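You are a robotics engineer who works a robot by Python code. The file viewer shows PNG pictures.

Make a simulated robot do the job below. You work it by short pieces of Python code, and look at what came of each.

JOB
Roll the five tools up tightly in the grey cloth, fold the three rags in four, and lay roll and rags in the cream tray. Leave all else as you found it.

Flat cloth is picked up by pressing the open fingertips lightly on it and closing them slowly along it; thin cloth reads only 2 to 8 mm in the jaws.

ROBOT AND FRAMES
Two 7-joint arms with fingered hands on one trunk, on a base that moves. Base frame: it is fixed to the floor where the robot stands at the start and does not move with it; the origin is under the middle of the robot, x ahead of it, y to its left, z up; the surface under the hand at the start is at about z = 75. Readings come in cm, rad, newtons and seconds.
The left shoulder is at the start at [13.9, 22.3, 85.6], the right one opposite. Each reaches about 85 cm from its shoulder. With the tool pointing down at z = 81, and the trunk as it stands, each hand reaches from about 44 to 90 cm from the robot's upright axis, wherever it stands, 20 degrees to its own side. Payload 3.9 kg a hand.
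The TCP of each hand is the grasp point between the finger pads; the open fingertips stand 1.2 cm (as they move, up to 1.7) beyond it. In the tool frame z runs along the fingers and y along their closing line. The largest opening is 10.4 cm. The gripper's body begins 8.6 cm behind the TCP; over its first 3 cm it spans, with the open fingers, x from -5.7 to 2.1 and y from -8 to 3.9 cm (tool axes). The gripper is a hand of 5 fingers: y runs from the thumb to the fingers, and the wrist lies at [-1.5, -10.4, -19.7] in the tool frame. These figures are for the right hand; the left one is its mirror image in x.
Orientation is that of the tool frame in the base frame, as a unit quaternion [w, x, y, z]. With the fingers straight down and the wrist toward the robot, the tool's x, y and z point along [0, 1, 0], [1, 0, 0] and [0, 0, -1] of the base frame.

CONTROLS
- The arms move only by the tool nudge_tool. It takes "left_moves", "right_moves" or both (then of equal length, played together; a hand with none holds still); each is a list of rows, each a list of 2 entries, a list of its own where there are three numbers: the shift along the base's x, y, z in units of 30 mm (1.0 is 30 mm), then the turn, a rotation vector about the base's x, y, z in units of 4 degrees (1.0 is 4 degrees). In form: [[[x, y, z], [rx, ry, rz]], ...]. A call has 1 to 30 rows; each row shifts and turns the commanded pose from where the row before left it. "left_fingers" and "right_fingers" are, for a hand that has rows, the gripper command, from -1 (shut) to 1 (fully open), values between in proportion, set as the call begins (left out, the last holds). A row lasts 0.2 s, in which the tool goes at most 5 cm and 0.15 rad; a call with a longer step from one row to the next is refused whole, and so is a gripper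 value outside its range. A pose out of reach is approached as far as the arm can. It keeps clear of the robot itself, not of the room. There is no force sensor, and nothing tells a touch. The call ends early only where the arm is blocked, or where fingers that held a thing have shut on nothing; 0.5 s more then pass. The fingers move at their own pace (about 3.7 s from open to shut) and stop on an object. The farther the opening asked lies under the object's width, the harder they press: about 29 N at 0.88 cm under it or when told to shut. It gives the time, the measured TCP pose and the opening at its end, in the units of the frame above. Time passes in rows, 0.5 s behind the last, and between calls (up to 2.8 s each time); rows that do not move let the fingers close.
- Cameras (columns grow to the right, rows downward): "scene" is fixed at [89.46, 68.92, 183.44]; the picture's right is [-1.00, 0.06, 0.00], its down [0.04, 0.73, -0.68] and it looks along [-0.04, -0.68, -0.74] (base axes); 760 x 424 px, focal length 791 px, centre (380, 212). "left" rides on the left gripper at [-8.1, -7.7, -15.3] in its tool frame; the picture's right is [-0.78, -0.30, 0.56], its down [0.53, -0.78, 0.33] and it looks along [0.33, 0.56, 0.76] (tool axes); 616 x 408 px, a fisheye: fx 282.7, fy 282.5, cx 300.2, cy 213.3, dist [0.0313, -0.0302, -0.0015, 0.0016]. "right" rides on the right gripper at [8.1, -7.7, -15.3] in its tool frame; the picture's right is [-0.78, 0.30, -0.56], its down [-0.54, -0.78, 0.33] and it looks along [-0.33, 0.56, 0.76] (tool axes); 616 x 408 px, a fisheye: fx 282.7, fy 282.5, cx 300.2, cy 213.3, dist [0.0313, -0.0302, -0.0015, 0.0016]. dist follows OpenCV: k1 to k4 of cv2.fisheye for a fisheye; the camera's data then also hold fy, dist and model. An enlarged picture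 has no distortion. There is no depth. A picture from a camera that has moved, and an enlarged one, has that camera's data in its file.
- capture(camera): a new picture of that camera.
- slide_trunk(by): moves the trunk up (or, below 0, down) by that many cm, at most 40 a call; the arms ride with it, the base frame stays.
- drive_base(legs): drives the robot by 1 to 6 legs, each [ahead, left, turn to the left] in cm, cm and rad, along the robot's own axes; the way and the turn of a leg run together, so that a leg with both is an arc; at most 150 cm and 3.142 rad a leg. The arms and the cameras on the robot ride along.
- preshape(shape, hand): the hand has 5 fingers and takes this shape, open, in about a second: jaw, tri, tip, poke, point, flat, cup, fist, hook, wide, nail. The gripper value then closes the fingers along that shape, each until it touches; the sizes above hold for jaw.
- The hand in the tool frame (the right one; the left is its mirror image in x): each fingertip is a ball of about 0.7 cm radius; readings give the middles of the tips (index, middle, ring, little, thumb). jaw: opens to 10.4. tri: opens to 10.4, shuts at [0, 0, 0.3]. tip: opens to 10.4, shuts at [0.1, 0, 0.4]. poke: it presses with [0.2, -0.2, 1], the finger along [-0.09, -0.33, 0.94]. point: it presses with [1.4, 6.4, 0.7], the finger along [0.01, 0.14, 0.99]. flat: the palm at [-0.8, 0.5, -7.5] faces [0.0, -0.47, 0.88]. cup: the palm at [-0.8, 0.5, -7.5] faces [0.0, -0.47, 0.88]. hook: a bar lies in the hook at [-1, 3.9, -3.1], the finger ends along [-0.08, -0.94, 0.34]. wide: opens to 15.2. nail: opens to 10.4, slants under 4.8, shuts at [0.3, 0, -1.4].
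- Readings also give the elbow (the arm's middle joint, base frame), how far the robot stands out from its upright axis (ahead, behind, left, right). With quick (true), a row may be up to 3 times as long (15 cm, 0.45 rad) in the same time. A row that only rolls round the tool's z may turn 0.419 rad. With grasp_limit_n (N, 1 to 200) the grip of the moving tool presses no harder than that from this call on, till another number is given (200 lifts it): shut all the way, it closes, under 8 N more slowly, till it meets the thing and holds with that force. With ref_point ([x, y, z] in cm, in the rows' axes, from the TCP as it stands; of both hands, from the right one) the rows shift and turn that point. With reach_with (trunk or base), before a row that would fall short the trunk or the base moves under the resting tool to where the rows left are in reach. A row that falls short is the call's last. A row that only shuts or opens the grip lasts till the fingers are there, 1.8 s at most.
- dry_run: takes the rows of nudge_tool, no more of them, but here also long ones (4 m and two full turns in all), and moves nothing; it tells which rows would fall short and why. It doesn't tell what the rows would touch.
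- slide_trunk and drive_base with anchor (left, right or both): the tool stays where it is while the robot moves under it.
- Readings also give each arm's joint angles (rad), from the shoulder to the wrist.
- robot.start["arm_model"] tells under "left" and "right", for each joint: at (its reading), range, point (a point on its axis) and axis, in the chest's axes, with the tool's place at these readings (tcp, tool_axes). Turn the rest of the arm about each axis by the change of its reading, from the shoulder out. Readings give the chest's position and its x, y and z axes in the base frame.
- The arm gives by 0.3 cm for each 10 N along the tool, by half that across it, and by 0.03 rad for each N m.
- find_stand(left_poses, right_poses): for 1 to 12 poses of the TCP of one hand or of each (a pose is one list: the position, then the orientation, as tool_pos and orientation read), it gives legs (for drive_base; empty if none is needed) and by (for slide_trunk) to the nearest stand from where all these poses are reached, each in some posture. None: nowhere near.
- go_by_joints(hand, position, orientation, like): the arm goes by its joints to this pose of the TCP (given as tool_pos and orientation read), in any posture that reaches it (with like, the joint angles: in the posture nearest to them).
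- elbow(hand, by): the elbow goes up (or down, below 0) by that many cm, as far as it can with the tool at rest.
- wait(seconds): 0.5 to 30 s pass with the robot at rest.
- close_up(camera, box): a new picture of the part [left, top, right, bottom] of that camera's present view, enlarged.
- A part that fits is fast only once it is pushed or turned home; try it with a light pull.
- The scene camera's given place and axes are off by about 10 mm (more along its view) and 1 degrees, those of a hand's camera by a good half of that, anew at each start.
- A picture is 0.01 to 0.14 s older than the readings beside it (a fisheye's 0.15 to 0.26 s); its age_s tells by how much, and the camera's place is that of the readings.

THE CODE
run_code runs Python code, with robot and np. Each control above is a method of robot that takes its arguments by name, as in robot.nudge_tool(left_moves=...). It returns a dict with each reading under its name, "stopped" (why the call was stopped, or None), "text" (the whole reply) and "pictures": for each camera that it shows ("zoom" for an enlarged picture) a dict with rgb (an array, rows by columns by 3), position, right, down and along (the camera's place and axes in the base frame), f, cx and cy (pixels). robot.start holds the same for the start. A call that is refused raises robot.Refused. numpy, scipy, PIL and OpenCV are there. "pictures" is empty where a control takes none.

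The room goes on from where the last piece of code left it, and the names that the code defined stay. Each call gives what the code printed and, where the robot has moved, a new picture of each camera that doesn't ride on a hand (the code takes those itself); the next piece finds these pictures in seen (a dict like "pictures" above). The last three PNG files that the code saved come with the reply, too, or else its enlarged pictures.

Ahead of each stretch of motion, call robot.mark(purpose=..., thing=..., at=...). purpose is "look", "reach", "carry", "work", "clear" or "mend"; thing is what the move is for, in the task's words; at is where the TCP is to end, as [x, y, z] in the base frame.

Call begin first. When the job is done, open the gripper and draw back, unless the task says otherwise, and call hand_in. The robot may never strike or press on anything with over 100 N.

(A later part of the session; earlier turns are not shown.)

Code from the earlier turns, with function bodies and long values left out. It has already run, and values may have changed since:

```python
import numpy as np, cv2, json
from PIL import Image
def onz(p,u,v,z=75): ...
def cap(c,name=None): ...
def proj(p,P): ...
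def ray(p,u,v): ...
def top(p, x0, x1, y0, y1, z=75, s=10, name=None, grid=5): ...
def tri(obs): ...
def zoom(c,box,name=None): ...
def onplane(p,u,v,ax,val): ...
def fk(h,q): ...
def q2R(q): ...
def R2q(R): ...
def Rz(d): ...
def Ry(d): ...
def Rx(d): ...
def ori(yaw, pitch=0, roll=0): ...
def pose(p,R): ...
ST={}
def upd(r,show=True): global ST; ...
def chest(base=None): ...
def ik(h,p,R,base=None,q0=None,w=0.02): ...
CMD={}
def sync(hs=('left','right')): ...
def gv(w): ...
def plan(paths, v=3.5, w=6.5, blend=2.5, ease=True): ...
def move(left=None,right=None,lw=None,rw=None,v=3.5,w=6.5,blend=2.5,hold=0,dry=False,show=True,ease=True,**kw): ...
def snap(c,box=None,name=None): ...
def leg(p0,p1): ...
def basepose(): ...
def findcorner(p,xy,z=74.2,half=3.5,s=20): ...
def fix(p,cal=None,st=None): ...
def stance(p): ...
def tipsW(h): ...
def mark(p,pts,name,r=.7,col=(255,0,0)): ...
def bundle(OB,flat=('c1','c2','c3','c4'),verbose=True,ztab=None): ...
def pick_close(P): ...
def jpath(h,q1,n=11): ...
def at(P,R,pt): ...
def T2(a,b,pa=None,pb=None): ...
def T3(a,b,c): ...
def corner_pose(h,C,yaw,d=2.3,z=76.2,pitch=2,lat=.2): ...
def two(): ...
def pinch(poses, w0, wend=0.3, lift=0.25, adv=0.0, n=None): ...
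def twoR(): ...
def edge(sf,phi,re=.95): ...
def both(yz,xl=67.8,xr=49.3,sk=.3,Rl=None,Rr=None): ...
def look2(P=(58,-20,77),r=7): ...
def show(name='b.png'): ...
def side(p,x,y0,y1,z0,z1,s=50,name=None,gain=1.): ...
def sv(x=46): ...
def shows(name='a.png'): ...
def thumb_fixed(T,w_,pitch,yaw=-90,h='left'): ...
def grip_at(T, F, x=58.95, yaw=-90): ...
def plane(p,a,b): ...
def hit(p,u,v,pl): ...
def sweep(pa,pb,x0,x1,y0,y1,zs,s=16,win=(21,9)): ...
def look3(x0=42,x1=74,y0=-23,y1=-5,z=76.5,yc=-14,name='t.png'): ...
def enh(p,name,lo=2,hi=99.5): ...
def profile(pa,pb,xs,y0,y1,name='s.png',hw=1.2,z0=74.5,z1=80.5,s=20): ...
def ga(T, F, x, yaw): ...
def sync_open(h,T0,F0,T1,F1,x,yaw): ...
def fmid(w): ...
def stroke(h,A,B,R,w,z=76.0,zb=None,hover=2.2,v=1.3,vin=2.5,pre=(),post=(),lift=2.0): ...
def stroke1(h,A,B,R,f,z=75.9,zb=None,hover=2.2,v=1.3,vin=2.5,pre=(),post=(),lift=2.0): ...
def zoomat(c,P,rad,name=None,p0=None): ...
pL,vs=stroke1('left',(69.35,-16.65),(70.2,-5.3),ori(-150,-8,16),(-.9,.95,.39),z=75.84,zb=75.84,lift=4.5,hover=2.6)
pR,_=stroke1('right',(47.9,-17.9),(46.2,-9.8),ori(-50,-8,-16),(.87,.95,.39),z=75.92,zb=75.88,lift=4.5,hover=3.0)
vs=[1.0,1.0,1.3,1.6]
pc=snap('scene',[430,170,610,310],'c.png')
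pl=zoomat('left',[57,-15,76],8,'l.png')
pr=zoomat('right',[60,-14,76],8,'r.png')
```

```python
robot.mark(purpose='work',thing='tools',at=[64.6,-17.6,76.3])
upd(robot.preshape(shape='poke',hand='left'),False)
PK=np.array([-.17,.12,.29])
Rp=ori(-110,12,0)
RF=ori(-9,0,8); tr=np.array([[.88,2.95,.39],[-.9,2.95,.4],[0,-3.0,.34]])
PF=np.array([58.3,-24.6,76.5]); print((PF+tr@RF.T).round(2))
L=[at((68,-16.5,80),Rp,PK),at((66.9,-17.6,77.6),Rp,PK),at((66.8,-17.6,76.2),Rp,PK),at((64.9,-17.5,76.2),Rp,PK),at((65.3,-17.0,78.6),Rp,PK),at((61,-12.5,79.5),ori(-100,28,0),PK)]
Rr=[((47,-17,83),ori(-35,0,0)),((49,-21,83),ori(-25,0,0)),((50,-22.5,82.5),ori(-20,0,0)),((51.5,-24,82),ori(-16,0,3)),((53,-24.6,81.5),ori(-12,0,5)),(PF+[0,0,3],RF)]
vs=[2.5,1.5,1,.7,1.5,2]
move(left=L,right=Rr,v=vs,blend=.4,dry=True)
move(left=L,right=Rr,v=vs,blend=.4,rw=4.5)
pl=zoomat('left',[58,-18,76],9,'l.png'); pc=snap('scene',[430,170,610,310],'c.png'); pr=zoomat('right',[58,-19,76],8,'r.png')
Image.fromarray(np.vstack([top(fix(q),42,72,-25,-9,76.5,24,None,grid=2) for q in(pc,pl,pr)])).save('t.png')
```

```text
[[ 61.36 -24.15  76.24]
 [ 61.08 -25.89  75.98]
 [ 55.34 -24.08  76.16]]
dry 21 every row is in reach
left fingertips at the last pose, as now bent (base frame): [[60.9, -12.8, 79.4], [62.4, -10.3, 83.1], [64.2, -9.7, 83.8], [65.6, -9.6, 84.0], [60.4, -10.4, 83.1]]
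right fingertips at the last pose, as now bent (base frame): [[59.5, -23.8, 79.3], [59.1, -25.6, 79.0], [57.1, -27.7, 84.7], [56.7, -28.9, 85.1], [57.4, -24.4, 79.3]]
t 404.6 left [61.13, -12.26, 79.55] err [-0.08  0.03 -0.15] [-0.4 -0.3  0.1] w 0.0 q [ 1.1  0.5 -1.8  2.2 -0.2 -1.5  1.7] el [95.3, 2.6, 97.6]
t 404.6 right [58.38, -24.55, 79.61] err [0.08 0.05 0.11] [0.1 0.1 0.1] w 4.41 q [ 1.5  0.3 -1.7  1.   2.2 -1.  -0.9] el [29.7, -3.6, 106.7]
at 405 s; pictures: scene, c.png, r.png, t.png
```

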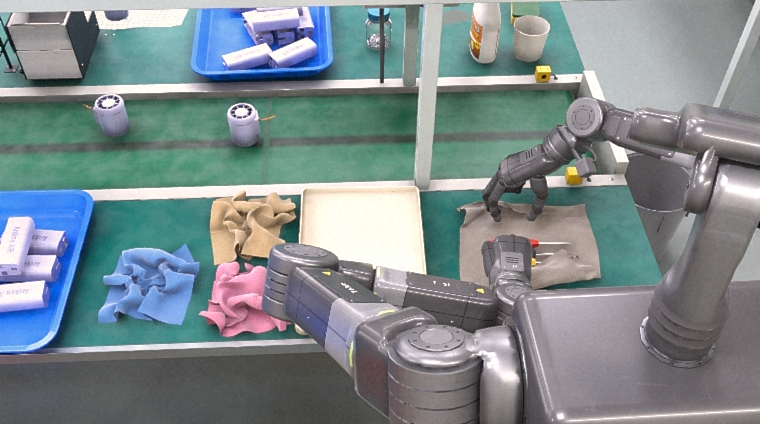

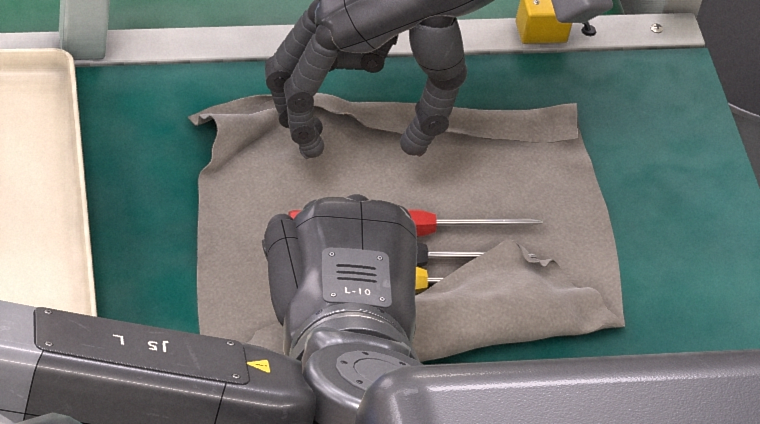

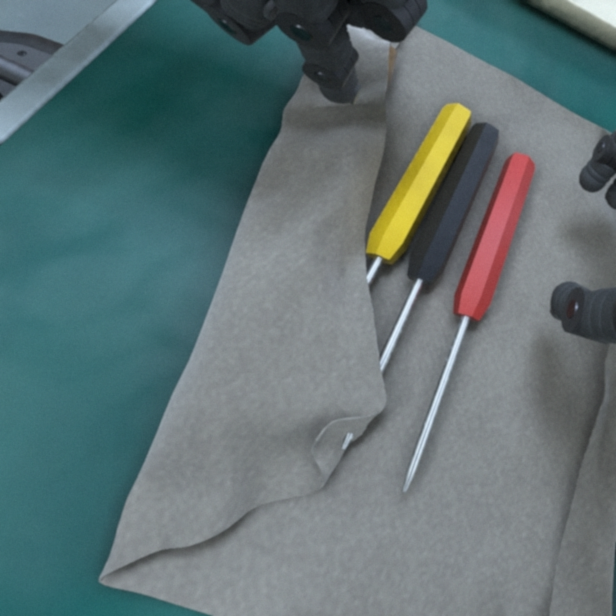

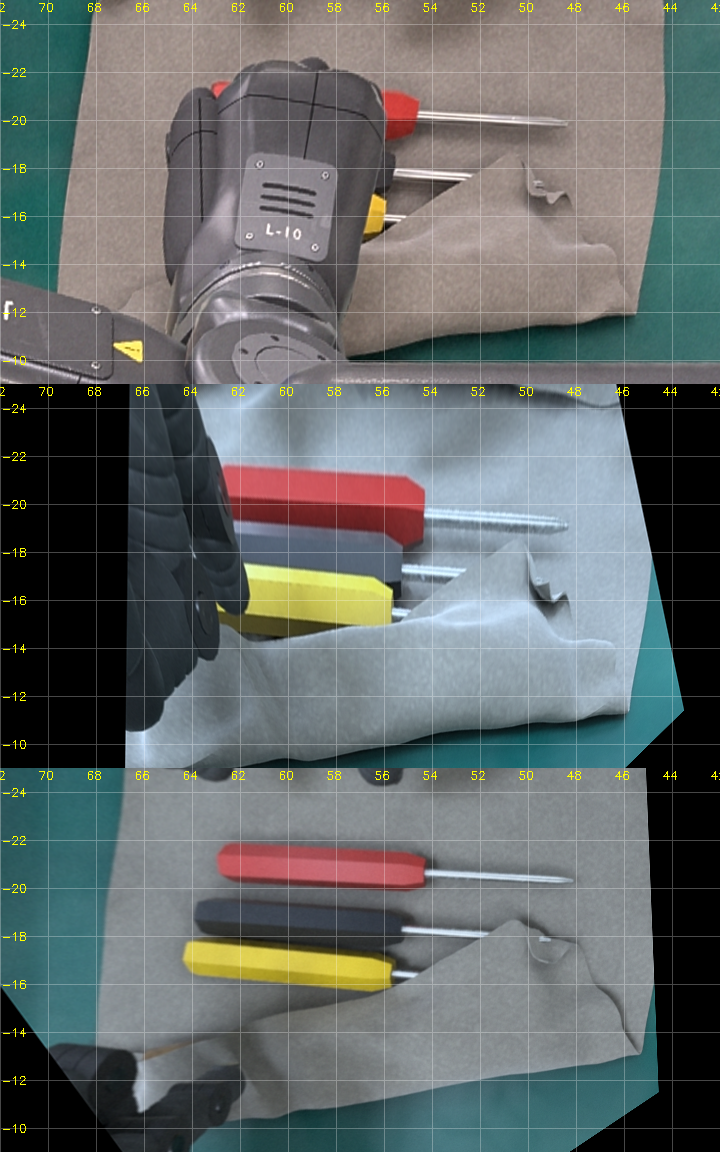

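```python
RF2=ori(-5,0,8); P2=np.array([58.3,-20.55,76.5]); print((P2+tr@RF2.T).round(2))
robot.mark(purpose='work',thing='tools',at=P2.tolist())
move(right=[((58.3,-23.6,76.5),RF),(P2,RF2)],v=[1.2,.6],blend=.4)
pl=zoomat('left',[58,-16,76],7,'l.png'); pc=snap('scene',[430,170,610,310]); pr=zoomat('right',[58,-16,76],7,'r.png')
Image.fromarray(np.vstack([top(fix(q),42,72,-23,-7,76.6,24,None,grid=2) for q in(pl,pr)])).save('t.png')
```

```text
[[ 61.32 -19.88  76.24]
 [ 61.17 -21.64  75.98]
 [ 55.32 -20.24  76.16]]
t 406.8 right [58.36, -20.53, 76.57] err [0.06 0.02 0.07] [0.  0.1 0. ] w 4.41 q [ 1.5  0.3 -1.8  1.1  2.1 -0.9 -0.9] el [27.7, -2.9, 105.6]
at 407 s; pictures: scene, l.png, r.png, t.png
```

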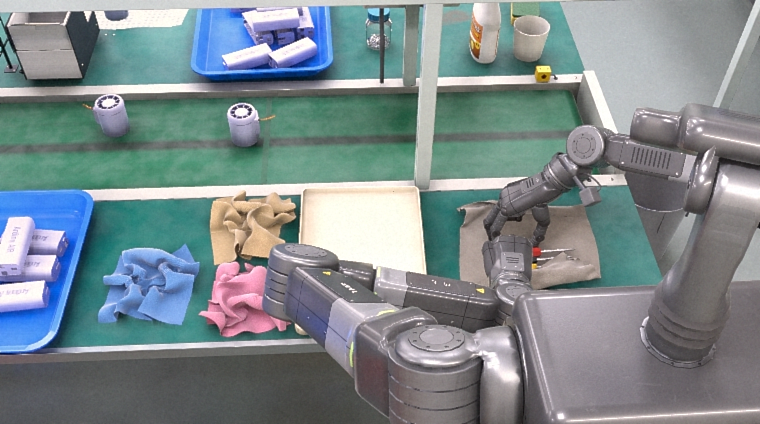

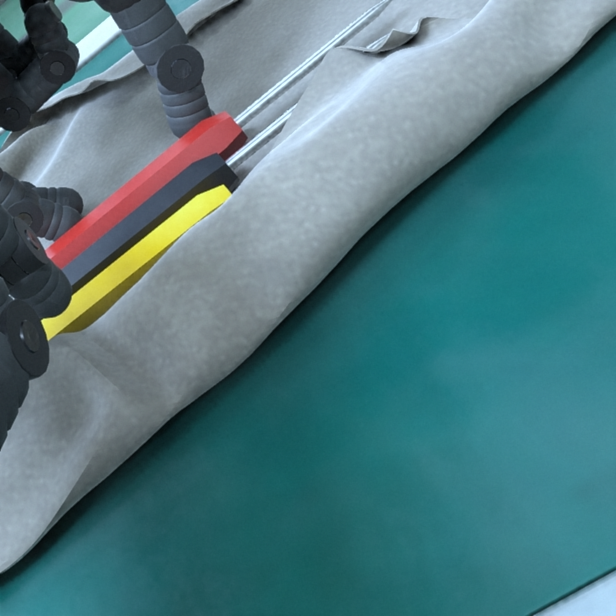

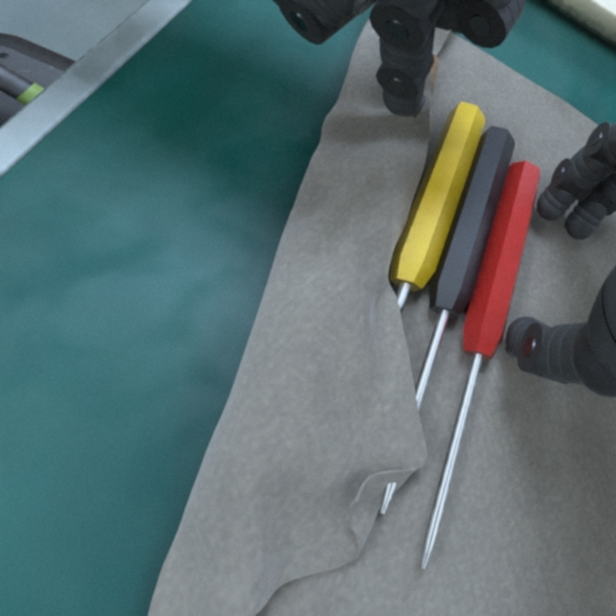

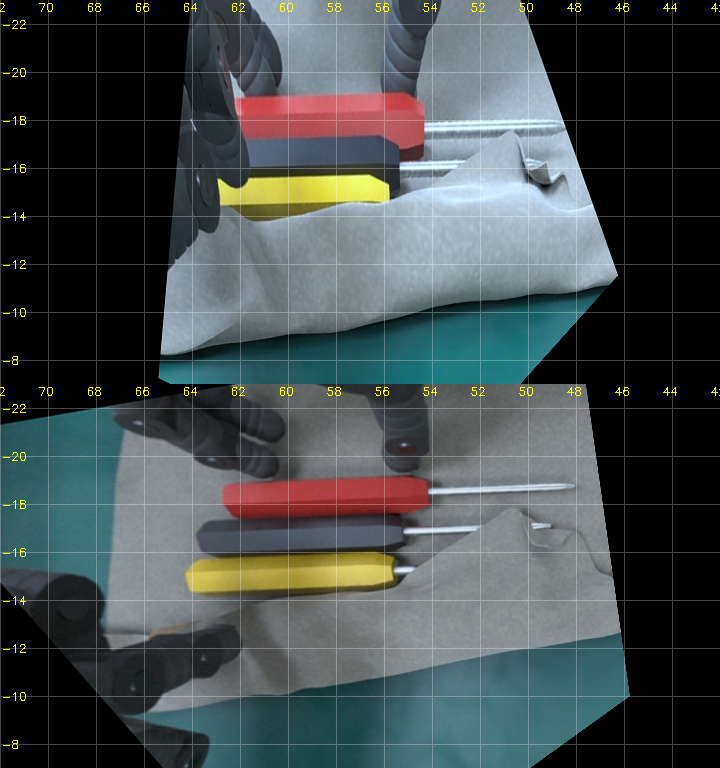

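```python
Rs=ori(-100,28,0)
robot.mark(purpose='work',thing='grey cloth',at=[58.9,-15.1,77.6])
L=[at((58.9,-11.9,78.2),Rs,PK),at((58.9,-12.0,76.95),Rs,PK),at((58.9,-13.4,77.15),Rs,PK),at((58.9,-14.6,77.35),Rs,PK),at((58.9,-15.3,77.35),Rs,PK)]
move(left=L,v=[1.5,.8,.6,.6,.6],blend=.2)
print(tipsW('left').round(2)[0])
pl=zoomat('left',[58,-16,76],7,'l.png'); pc=snap('scene',[430,170,610,310]); pr=zoomat('right',[58,-16,76],7,'r.png')
Image.fromarray(np.vstack([top(fix(q),42,72,-23,-7,76.6,24,None,grid=2) for q in(pl,pr)])).save('t.png')
```

```text
t 409.2 left [59.07, -15.05, 77.44] err [-0.04  0.04 -0.11] [-0.1 -0.1 -0. ] w 0.0 q [ 1.1  0.5 -1.8  2.  -0.2 -1.4  1.7] el [93.2, 2.0, 96.8]
[ 58.84 -15.66  77.35]
at 410 s; pictures: scene, l.png, r.png, t.png
```

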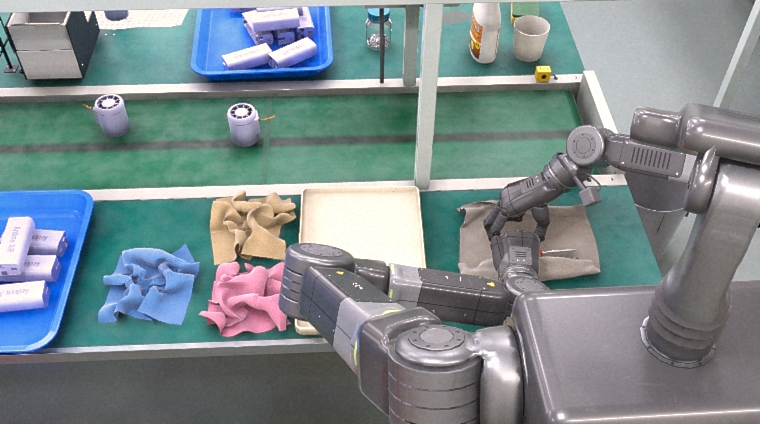

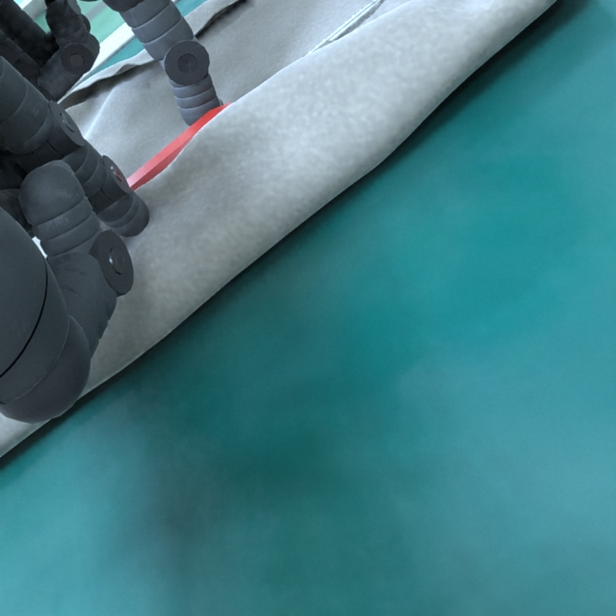

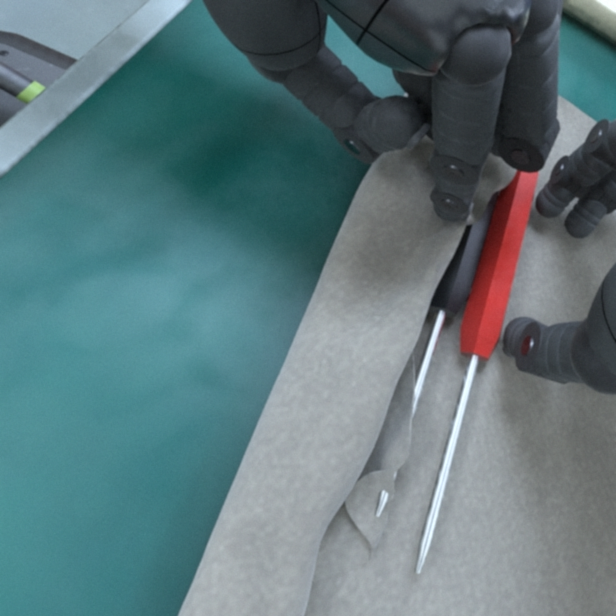

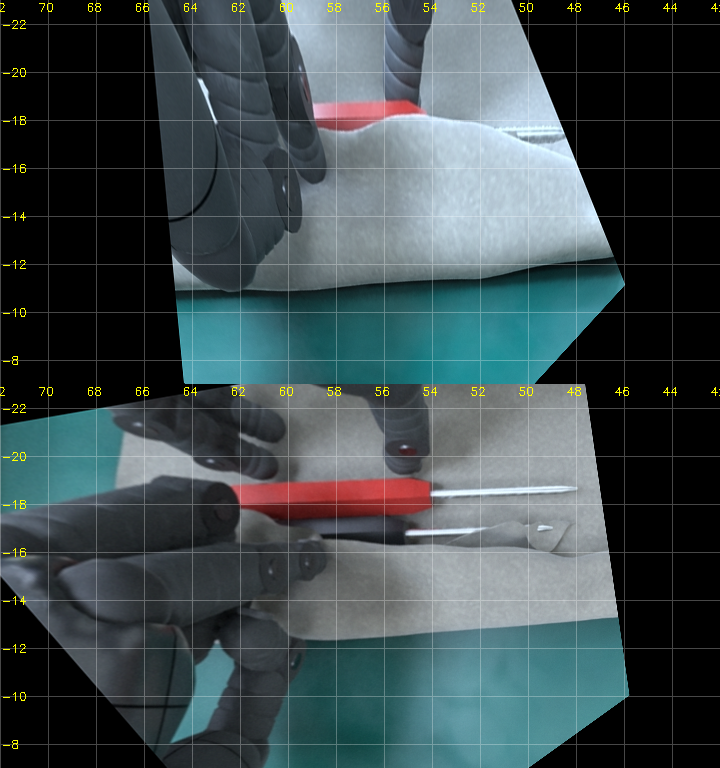

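```python
robot.mark(purpose='work',thing='grey cloth',at=[58.9,-16.6,77.55])
move(left=[at((58.7,-16.8,77.33),Rs,PK)],right=[((58.3,-21.15,76.5),None)],v=.5)
robot.mark(purpose='clear',thing='grey cloth',at=[68,-14,86])
L=[at((58.7,-16.8,79.5),Rs,PK),((66,-15,85),ori(-125,5,0))]
Rr=[((58.2,-22.0,78.5),None),((54.5,-21.5,82.5),ori(-55,0,0))]
move(left=L,right=Rr,v=[1.2,2.5],blend=1,rw=2.5)
pl=zoomat('left',[58,-16,76],8,'l.png'); pc=snap('scene',[430,170,610,310],'c.png'); pr=zoomat('right',[58,-16,76],8,'r.png')
profile(pl,pr,[52,54.5,56.5,58.5,60.5,62.5],-22,-10,'s.png',hw=.8,z1=79)
```

```text
t 411.3 left [58.92, -16.51, 77.49] err [ 0.01  0.08 -0.04] [-0.1 -0.2  0. ] w 0.0 q [ 1.2  0.4 -1.8  2.  -0.2 -1.4  1.7] el [93.0, 1.5, 97.3]
t 411.3 right [58.38, -21.12, 76.56] err [0.08 0.03 0.06] [0.2 0.1 0. ] w 4.51 q [ 1.4  0.3 -1.8  1.1  2.1 -0.9 -0.9] el [28.2, -3.0, 105.4]
t 414.0 left [66.03, -14.97, 84.81] err [ 0.03  0.03 -0.19] [-0.3  0.1 -0.1] w 0.0 q [ 1.6  0.8 -1.8  2.1  0.8 -0.8  1. ] el [102.2, 3.3, 110.9]
t 414.0 right [54.59, -21.46, 82.52] err [0.09 0.04 0.02] [-0.  -0.3  0.2] w 2.61 q [ 1.8  0.5 -2.1  1.7  1.1 -0.6  1. ] el [23.1, -1.81, 116.4]
at 414 s; pictures: scene, c.png, r.png, s.png
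```

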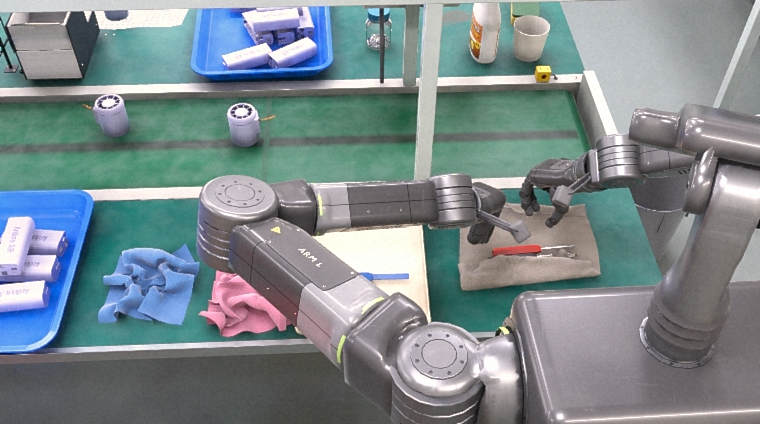

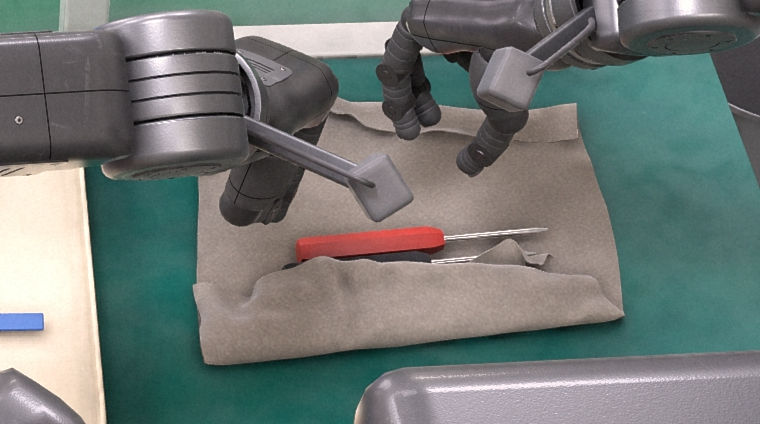

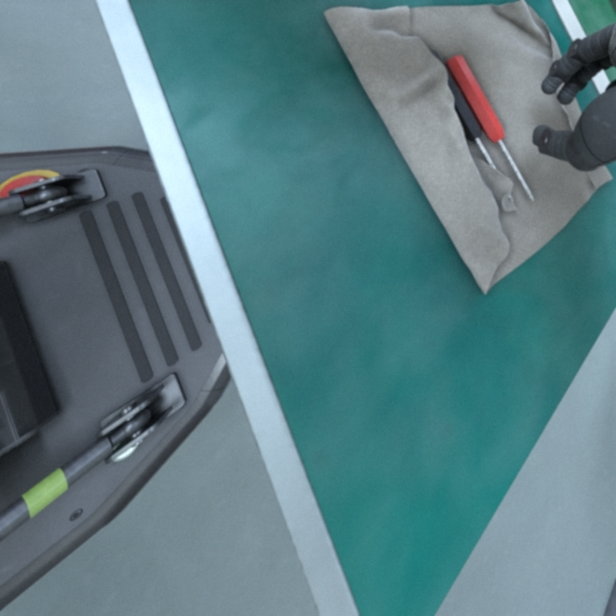

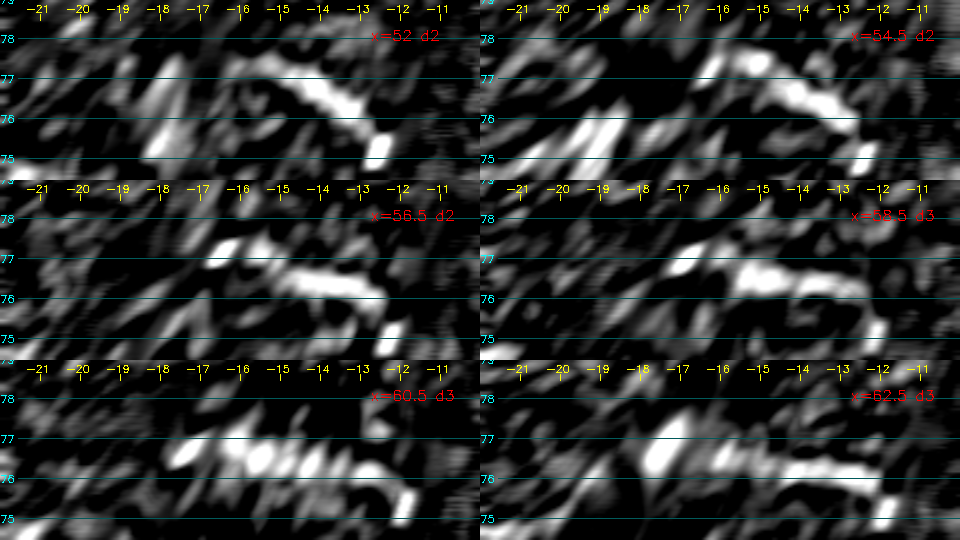

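```python
pl=zoomat('left',[58,-16.5,76.5],4.5,'l.png'); pr=zoomat('right',[57.5,-16.5,76.5],4.5,'r.png')
pl2=zoomat('left',[58,-16,76],9); pr2=zoomat('right',[58,-16,76],9)
Image.fromarray(np.vstack([top(fix(q),44,70,-23,-9,76.6,28,None,grid=2) for q in(pc,pl2,pr2)])).save('t.png')
Image.fromarray(pl['rgb']).save('l.png'); Image.fromarray(pr['rgb']).save('r.png')
```

```text
at 414 s; pictures: t.png, l.png, r.png
```

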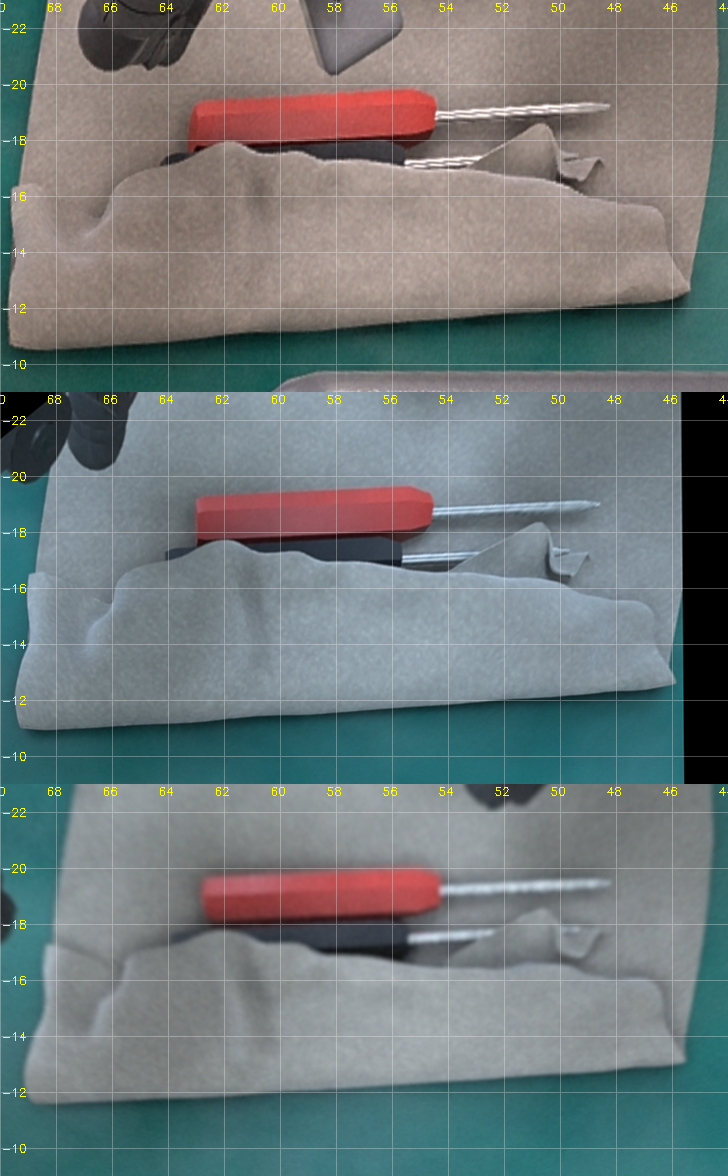

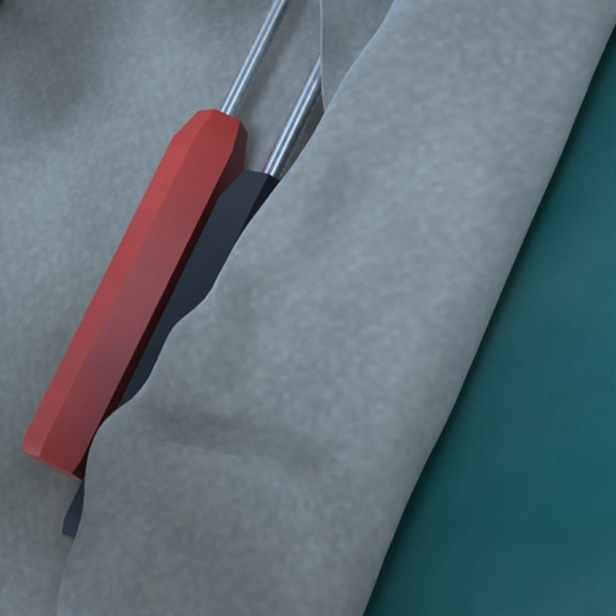

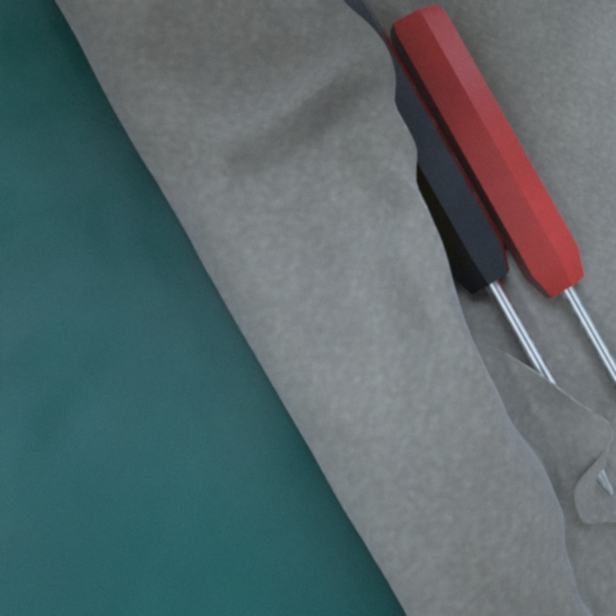

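```python
upd(robot.preshape(shape='tri',hand='left'),False)
RR=ori(-86,0,0); TH=np.array([0,-1.95,.34])
robot.mark(purpose='reach',thing='tools',at=[57.8,-20.9,76.35])
Rr=[at((57.6,-18.3,79.5),RR,TH),at((57.65,-18.3,77.3),RR,TH),at((57.67,-18.6,76.6),RR,TH),at((57.7,-19.05,75.97),RR,TH)]
L=[((78,-14.5,86),ori(-105,2,0)),((84,-14.8,85),ori(-98,1,0)),((86.3,-15,84),ori(-95,1,0)),((87.3,-15,82.5),ori(-94,1,0))]
vs=[3,1.6,1,.8]
move(left=L,right=Rr,v=vs,blend=.3,dry=True)
move(left=L,right=Rr,v=vs,blend=.3,lw=3.2,rw=2.5)
print(tipsW('right').round(2))
pl=zoomat('left',[86,-15,76],9,'l.png'); pc=snap('scene',[300,170,610,310],'c.png'); pr=zoomat('right',[57,-19,76],6,'r.png')
Image.fromarray(top(fix(pl),76,96,-21,-9,76.6,30,None,grid=1)).save('t.png')
```

```text
dry 15 every row is in reach
left fingertips at the last pose, as now bent (base frame): [[86.1, -20.3, 82.1], [87.7, -20.6, 82.1], [89.8, -14.4, 87.9], [91.0, -14.3, 88.5], [87.6, -9.2, 82.0]]
right fingertips at the last pose, as now bent (base frame): [[58.9, -22.8, 76.0], [57.1, -23.1, 76.0], [55.3, -20.5, 81.9], [54.2, -20.3, 82.5], [57.7, -19.0, 76.1]]
t 419.0 left [87.25, -15.02, 82.36] err [-0.05 -0.02 -0.14] [-0.  -0.1 -0.1] w 3.34 q [ 1.6  1.2 -1.9  2.1  0.7 -0.9  1.1] el [110.8, 15.2, 111.0]
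t 419.0 right [57.9, -20.94, 76.35] err [0.06 0.06 0.04] [-0.1 -0.2  0.1] w 2.64 q [ 1.6  0.3 -2.   1.6  0.8 -1.1  1.7] el [29.3, -3.9, 110.1]
[[ 58.86 -22.8   75.96]
 [ 57.19 -22.97  75.96]
 [ 55.34 -20.48  81.86]
 [ 54.24 -20.26  82.56]
 [ 57.8  -18.85  76.06]]
at 419 s; pictures: scene, c.png, r.png, t.png
```

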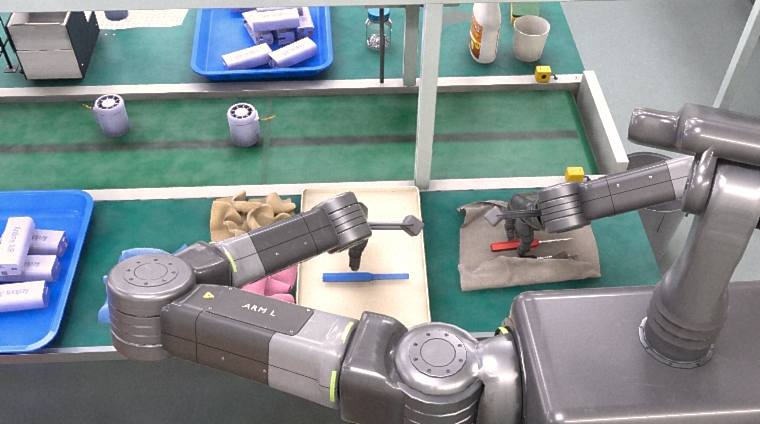

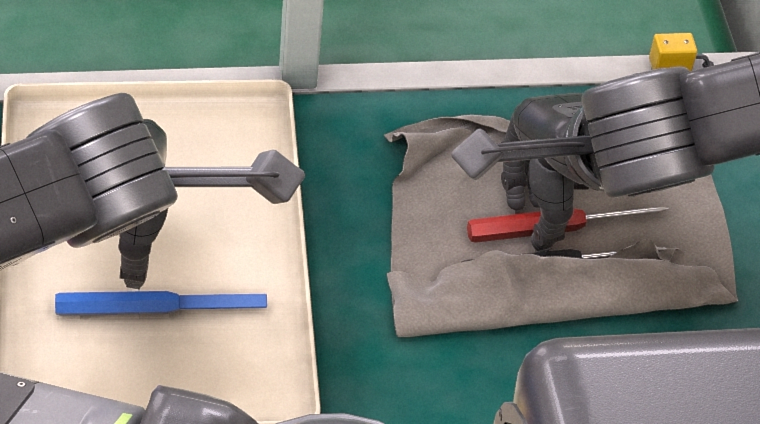

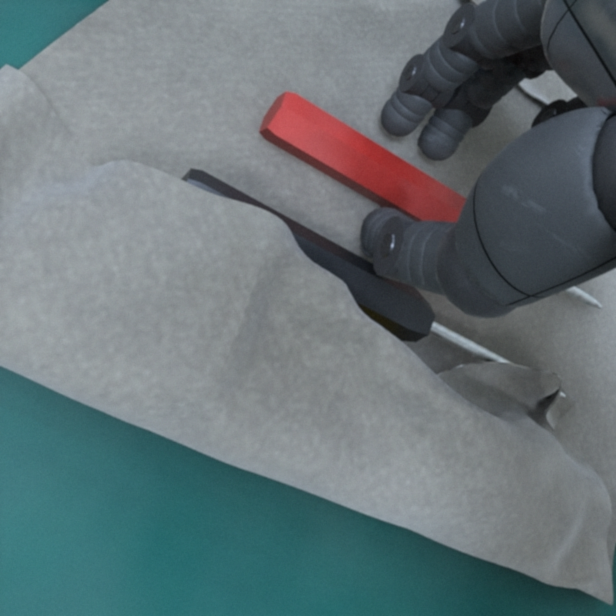

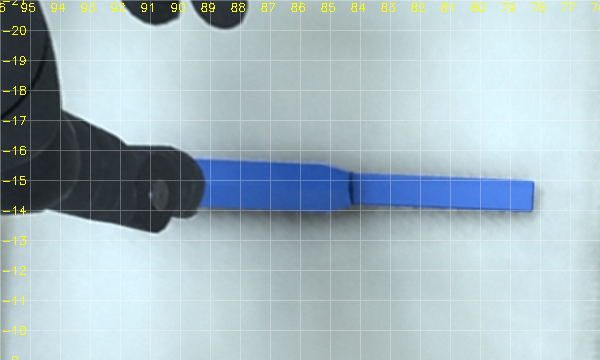

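```python
robot.mark(purpose='reach',thing='tools',at=[87.1,-14.85,77.0])
move(left=[((87.1,-14.85,77.0),ori(-92,1,0))],v=1.6)
robot.mark(purpose='carry',thing='tools',at=[57.6,-14.0,79.2])
PL=CMD['left'][0].copy(); PR=CMD['right'][0].copy()
r=upd(robot.nudge_tool(left_moves=[[[0,0,0],[0,0,0]]]*5,right_moves=[[[0,0,0],[0,0,0]]]*5,left_fingers=gv(.9),right_fingers=gv(.9),grasp_limit_n=12),False)
print(ST['left_grip_width'],ST['right_grip_width'])
move(left=[(PL+[0,0,3],None),(PL+[-2,0,5.5],None),(PL+[-5,0,6],None)],right=[(PR+[0,0,3.2],None),((57.7,-15.5,80),None),((57.6,-14.0,79.2),None)],v=[1.3,2,1.3],blend=1)
pl=zoomat('left',[80,-15,80],9); pc=snap('scene',[300,170,610,310],'c.png'); pr=zoomat('right',[57,-15,77],6,'r.png'); pr2=zoomat('right',[57,-15,77],11)
Image.fromarray(np.vstack([top(fix(q),44,70,-21,-9,z,28,None,grid=1) for q,z in((pr2,76.5),(pr2,78.9),(pc,78.9))])).save('t.png')
```

```text
t 420.4 left [86.98, -14.8, 76.84] err [-0.12  0.05 -0.16] [ 0.1 -0.  -0.3] w 3.34 q [ 1.5  1.2 -1.9  2.   0.6 -0.8  1.3] el [110.0, 13.7, 109.1]
1.33 1.43
t 425.1 left [81.99, -14.83, 82.85] err [-0.11  0.02 -0.15] [ 0.1 -0.  -0.4] w 1.33 q [ 1.6  1.1 -1.9  2.1  0.7 -1.   1.3] el [108.7, 11.1, 110.8]
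t 425.1 right [57.62, -13.97, 79.28] err [0.02 0.03 0.08] [-0.2 -0.2  0.1] w 1.43 q [ 1.7  0.3 -2.   1.9  0.7 -1.2  1.9] el [27.9, -3.7, 112.2]
at 425 s; pictures: scene, c.png, r.png, t.png
```

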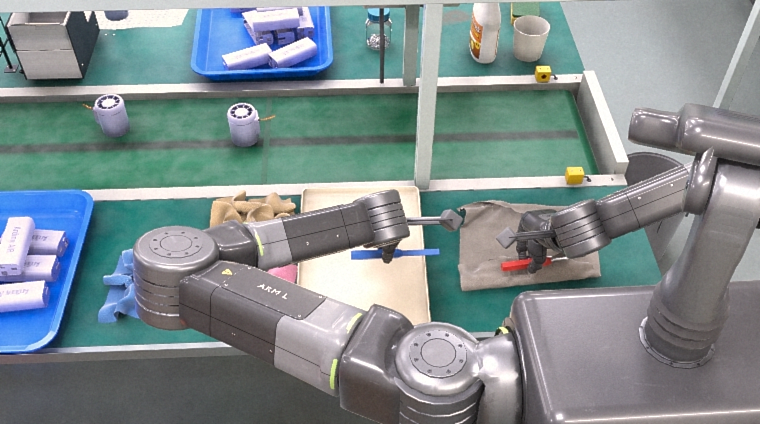

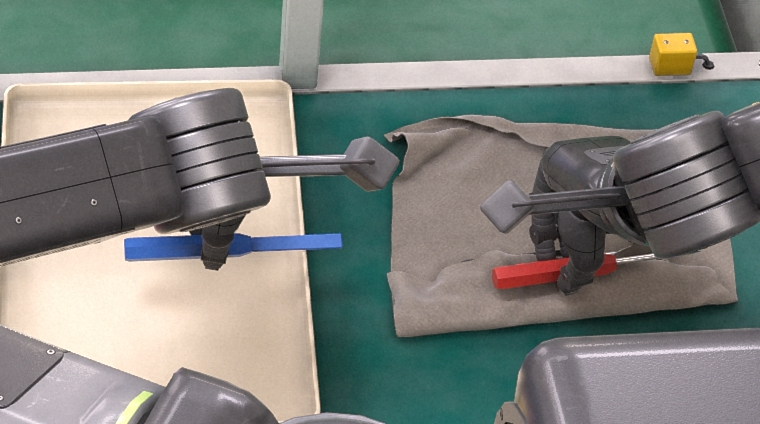

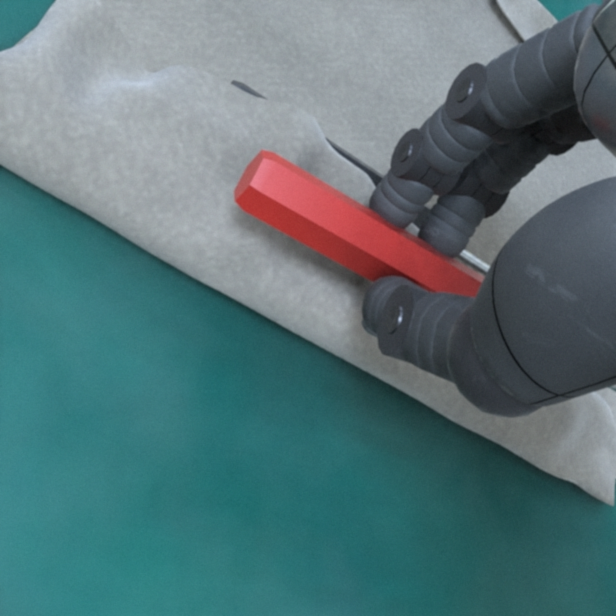

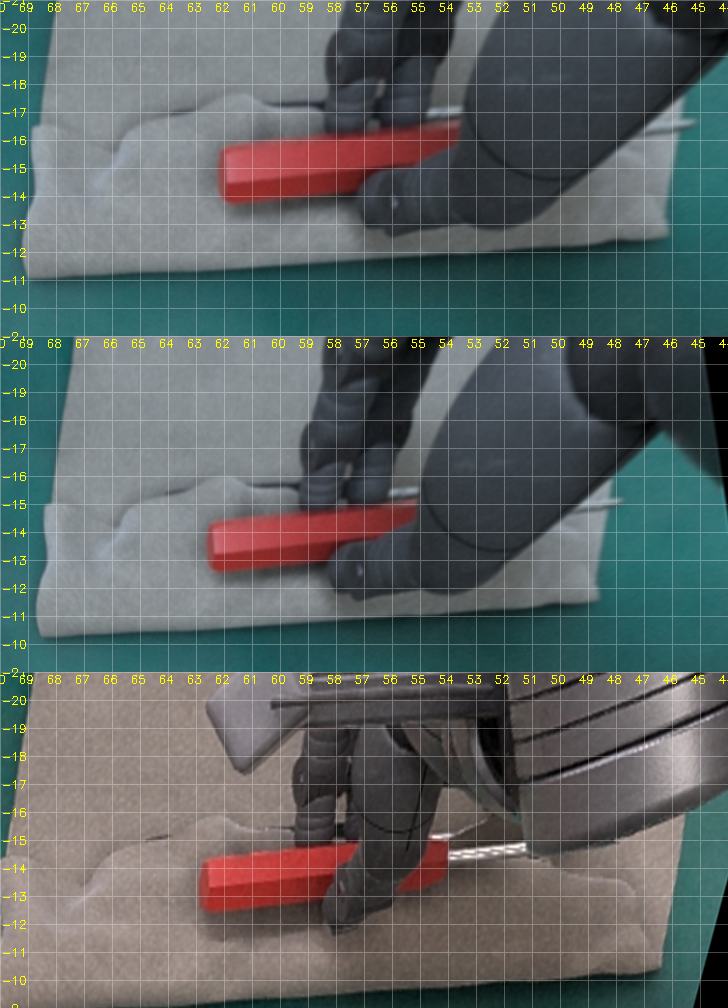

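```python
robot.mark(purpose='carry',thing='tools',at=[57.6,-14.0,77.6])
move(right=[((57.6,-14.0,77.6),ori(-88,0,0))],v=.6)
robot.mark(purpose='clear',thing='tools',at=[42,-19,82])
r=upd(robot.nudge_tool(right_moves=[[[0,0,0],[0,0,0]]]*2,right_fingers=gv(2.3)),False)
Rr=[((57.6,-14.0,80.5),None),((52,-16,83),ori(-70,0,0)),((42,-20,82),ori(-45,5,0))]
L=[((80,-15,83),None),((72,-16.5,83),None),((57.4,-17.3,80.3),ori(-88,0,0))]
move(left=L,right=Rr,v=[1.2,2.5,2.8],blend=1.5,dry=True)
move(left=L,right=Rr,v=[1.2,2.5,2.8],blend=1.5)
pl=zoomat('left',[57,-15,77],6,'l.png'); pc=snap('scene',[430,170,610,310],'c.png'); pl2=zoomat('left',[57,-15,77],11); pr2=zoomat('right',[57,-15,77],8)
Image.fromarray(np.vstack([top(fix(q),44,70,-21,-9,z,28,None,grid=1) for q,z in((pl2,77.4),(pr2,77.4),(pl2,79.8),(pr2,79.8))])).save('t.png')
```

```text
t 426.3 right [57.63, -14.04, 77.94] err [ 0.03 -0.04  0.34] [-0.2 -0.2  0.3] w 1.44 q [ 1.6  0.3 -2.   1.9  0.7 -1.2  1.9] el [28.3, -3.7, 111.1]
dry 12 every row is in reach
left fingertips at the last pose, as now bent (base frame): [[56.6, -18.5, 79.7], [58.3, -18.5, 79.7], [59.8, -16.8, 86.7], [61.0, -16.5, 87.3], [57.4, -15.9, 79.9]]
right fingertips at the last pose, as now bent (base frame): [[44.1, -20.8, 81.8], [42.8, -22.0, 81.8], [39.4, -20.9, 87.5], [38.4, -21.6, 88.1], [40.6, -18.6, 81.6]]
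t 431.5 left [57.28, -17.3, 80.19] err [-0.12  0.   -0.11] [-0.2 -0.5 -0.3] w 1.34 q [ 1.5  0.3 -1.8  1.8  0.7 -1.4  1.7] el [87.9, -3.5, 106.6]
t 431.5 right [42.06, -19.95, 81.99] err [ 0.06  0.05 -0.01] [ 0.2 -0.3  0.2] w 2.22 q [ 1.9  0.8 -2.3  1.8  1.3 -0.3  0.4] el [13.3, 4.9, 116.9]
at 431 s; pictures: scene, l.png, c.png, t.png
```

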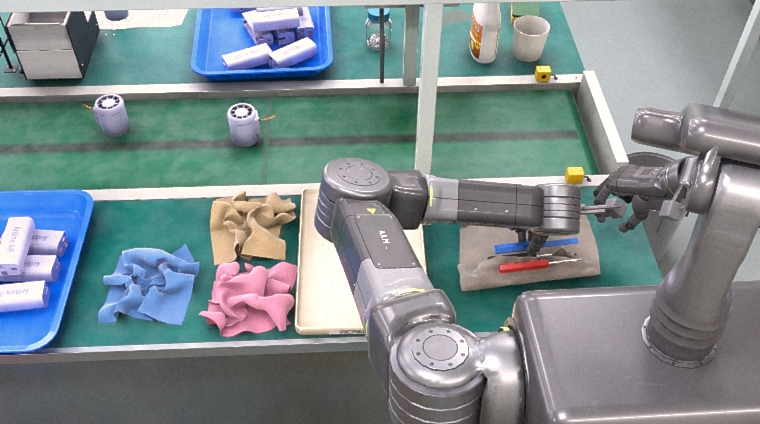

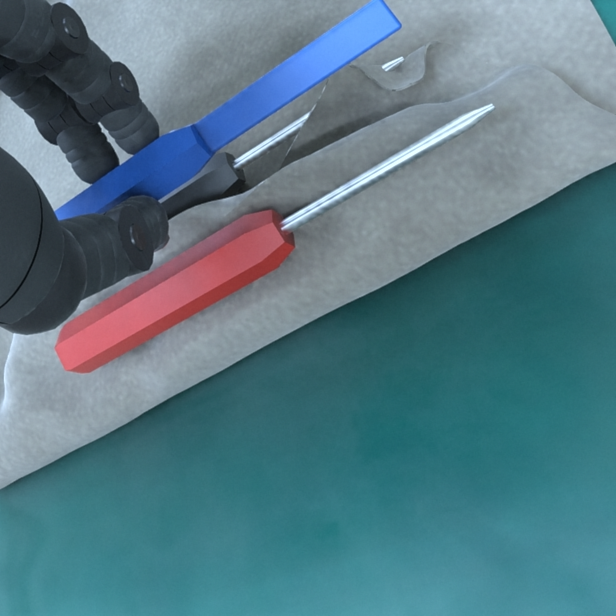

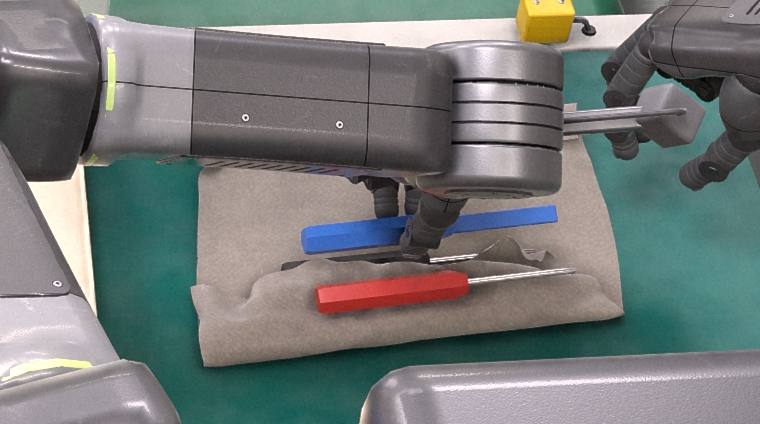

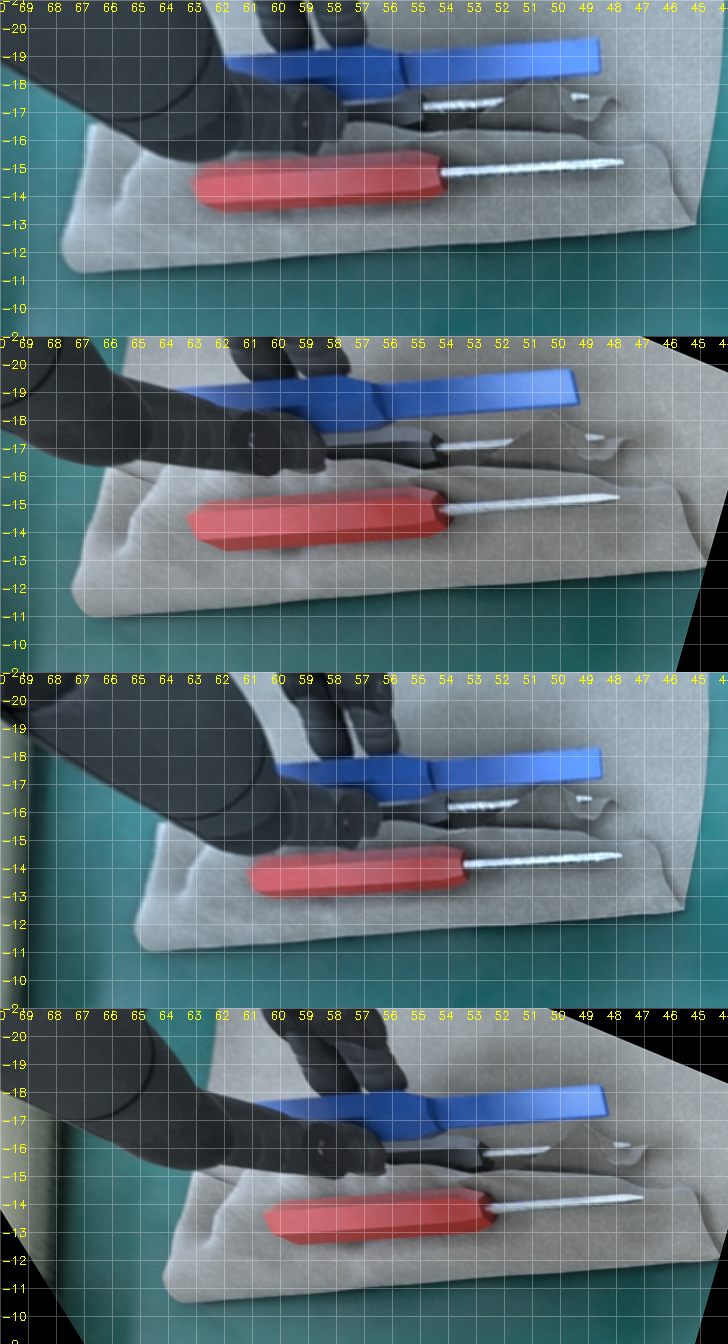

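```python
robot.mark(purpose='carry',thing='tools',at=[57.5,-17.15,77.9])
move(left=[((57.5,-17.35,78.8),None),((57.5,-17.15,77.92),None)],v=[.8,.4],blend=.2)
robot.mark(purpose='clear',thing='tools',at=[64,-24,82])
move(left=[((57.5,-17.35,77.95),None)],lw=1.9,v=.3,hold=1)
move(left=[((57.5,-17.4,80.3),None),((62,-22,83),ori(-120,0,0))],v=[.8,2.2],blend=.6)
pl=zoomat('left',[57,-16,77],7,'l.png'); pc=snap('scene',[430,170,610,310],'c.png'); pl2=zoomat('left',[57,-21,76],13); pr2=zoomat('right',[57,-21,76],12)
Image.fromarray(np.vstack([top(fix(q),42,72,-35,-9,z,18,None,grid=2) for q,z in((pc,75.5),(pl2,75.5),(pr2,75.5))])).save('t.png')
```

```text
t 433.1 left [57.38, -17.18, 77.88] err [-0.12 -0.03 -0.04] [-0.2 -0.3 -0.2] w 1.29 q [ 1.4  0.3 -1.8  1.8  0.6 -1.4  1.7] el [87.7, -3.3, 105.2]
t 434.0 left [57.36, -17.34, 77.89] err [-0.14  0.01 -0.06] [-0.2 -0.3 -0.2] w 2.06 q [ 1.4  0.3 -1.8  1.7  0.7 -1.4  1.7] el [87.7, -3.3, 105.2]
t 436.4 left [61.95, -21.97, 82.89] err [-0.05  0.03 -0.11] [-0.1 -0.2 -0.2] w 2.07 q [ 1.6  0.5 -1.8  1.7  1.  -0.9  0.9] el [95.2, -1.4, 110.6]
at 436 s; pictures: scene, l.png, c.png, t.png
```

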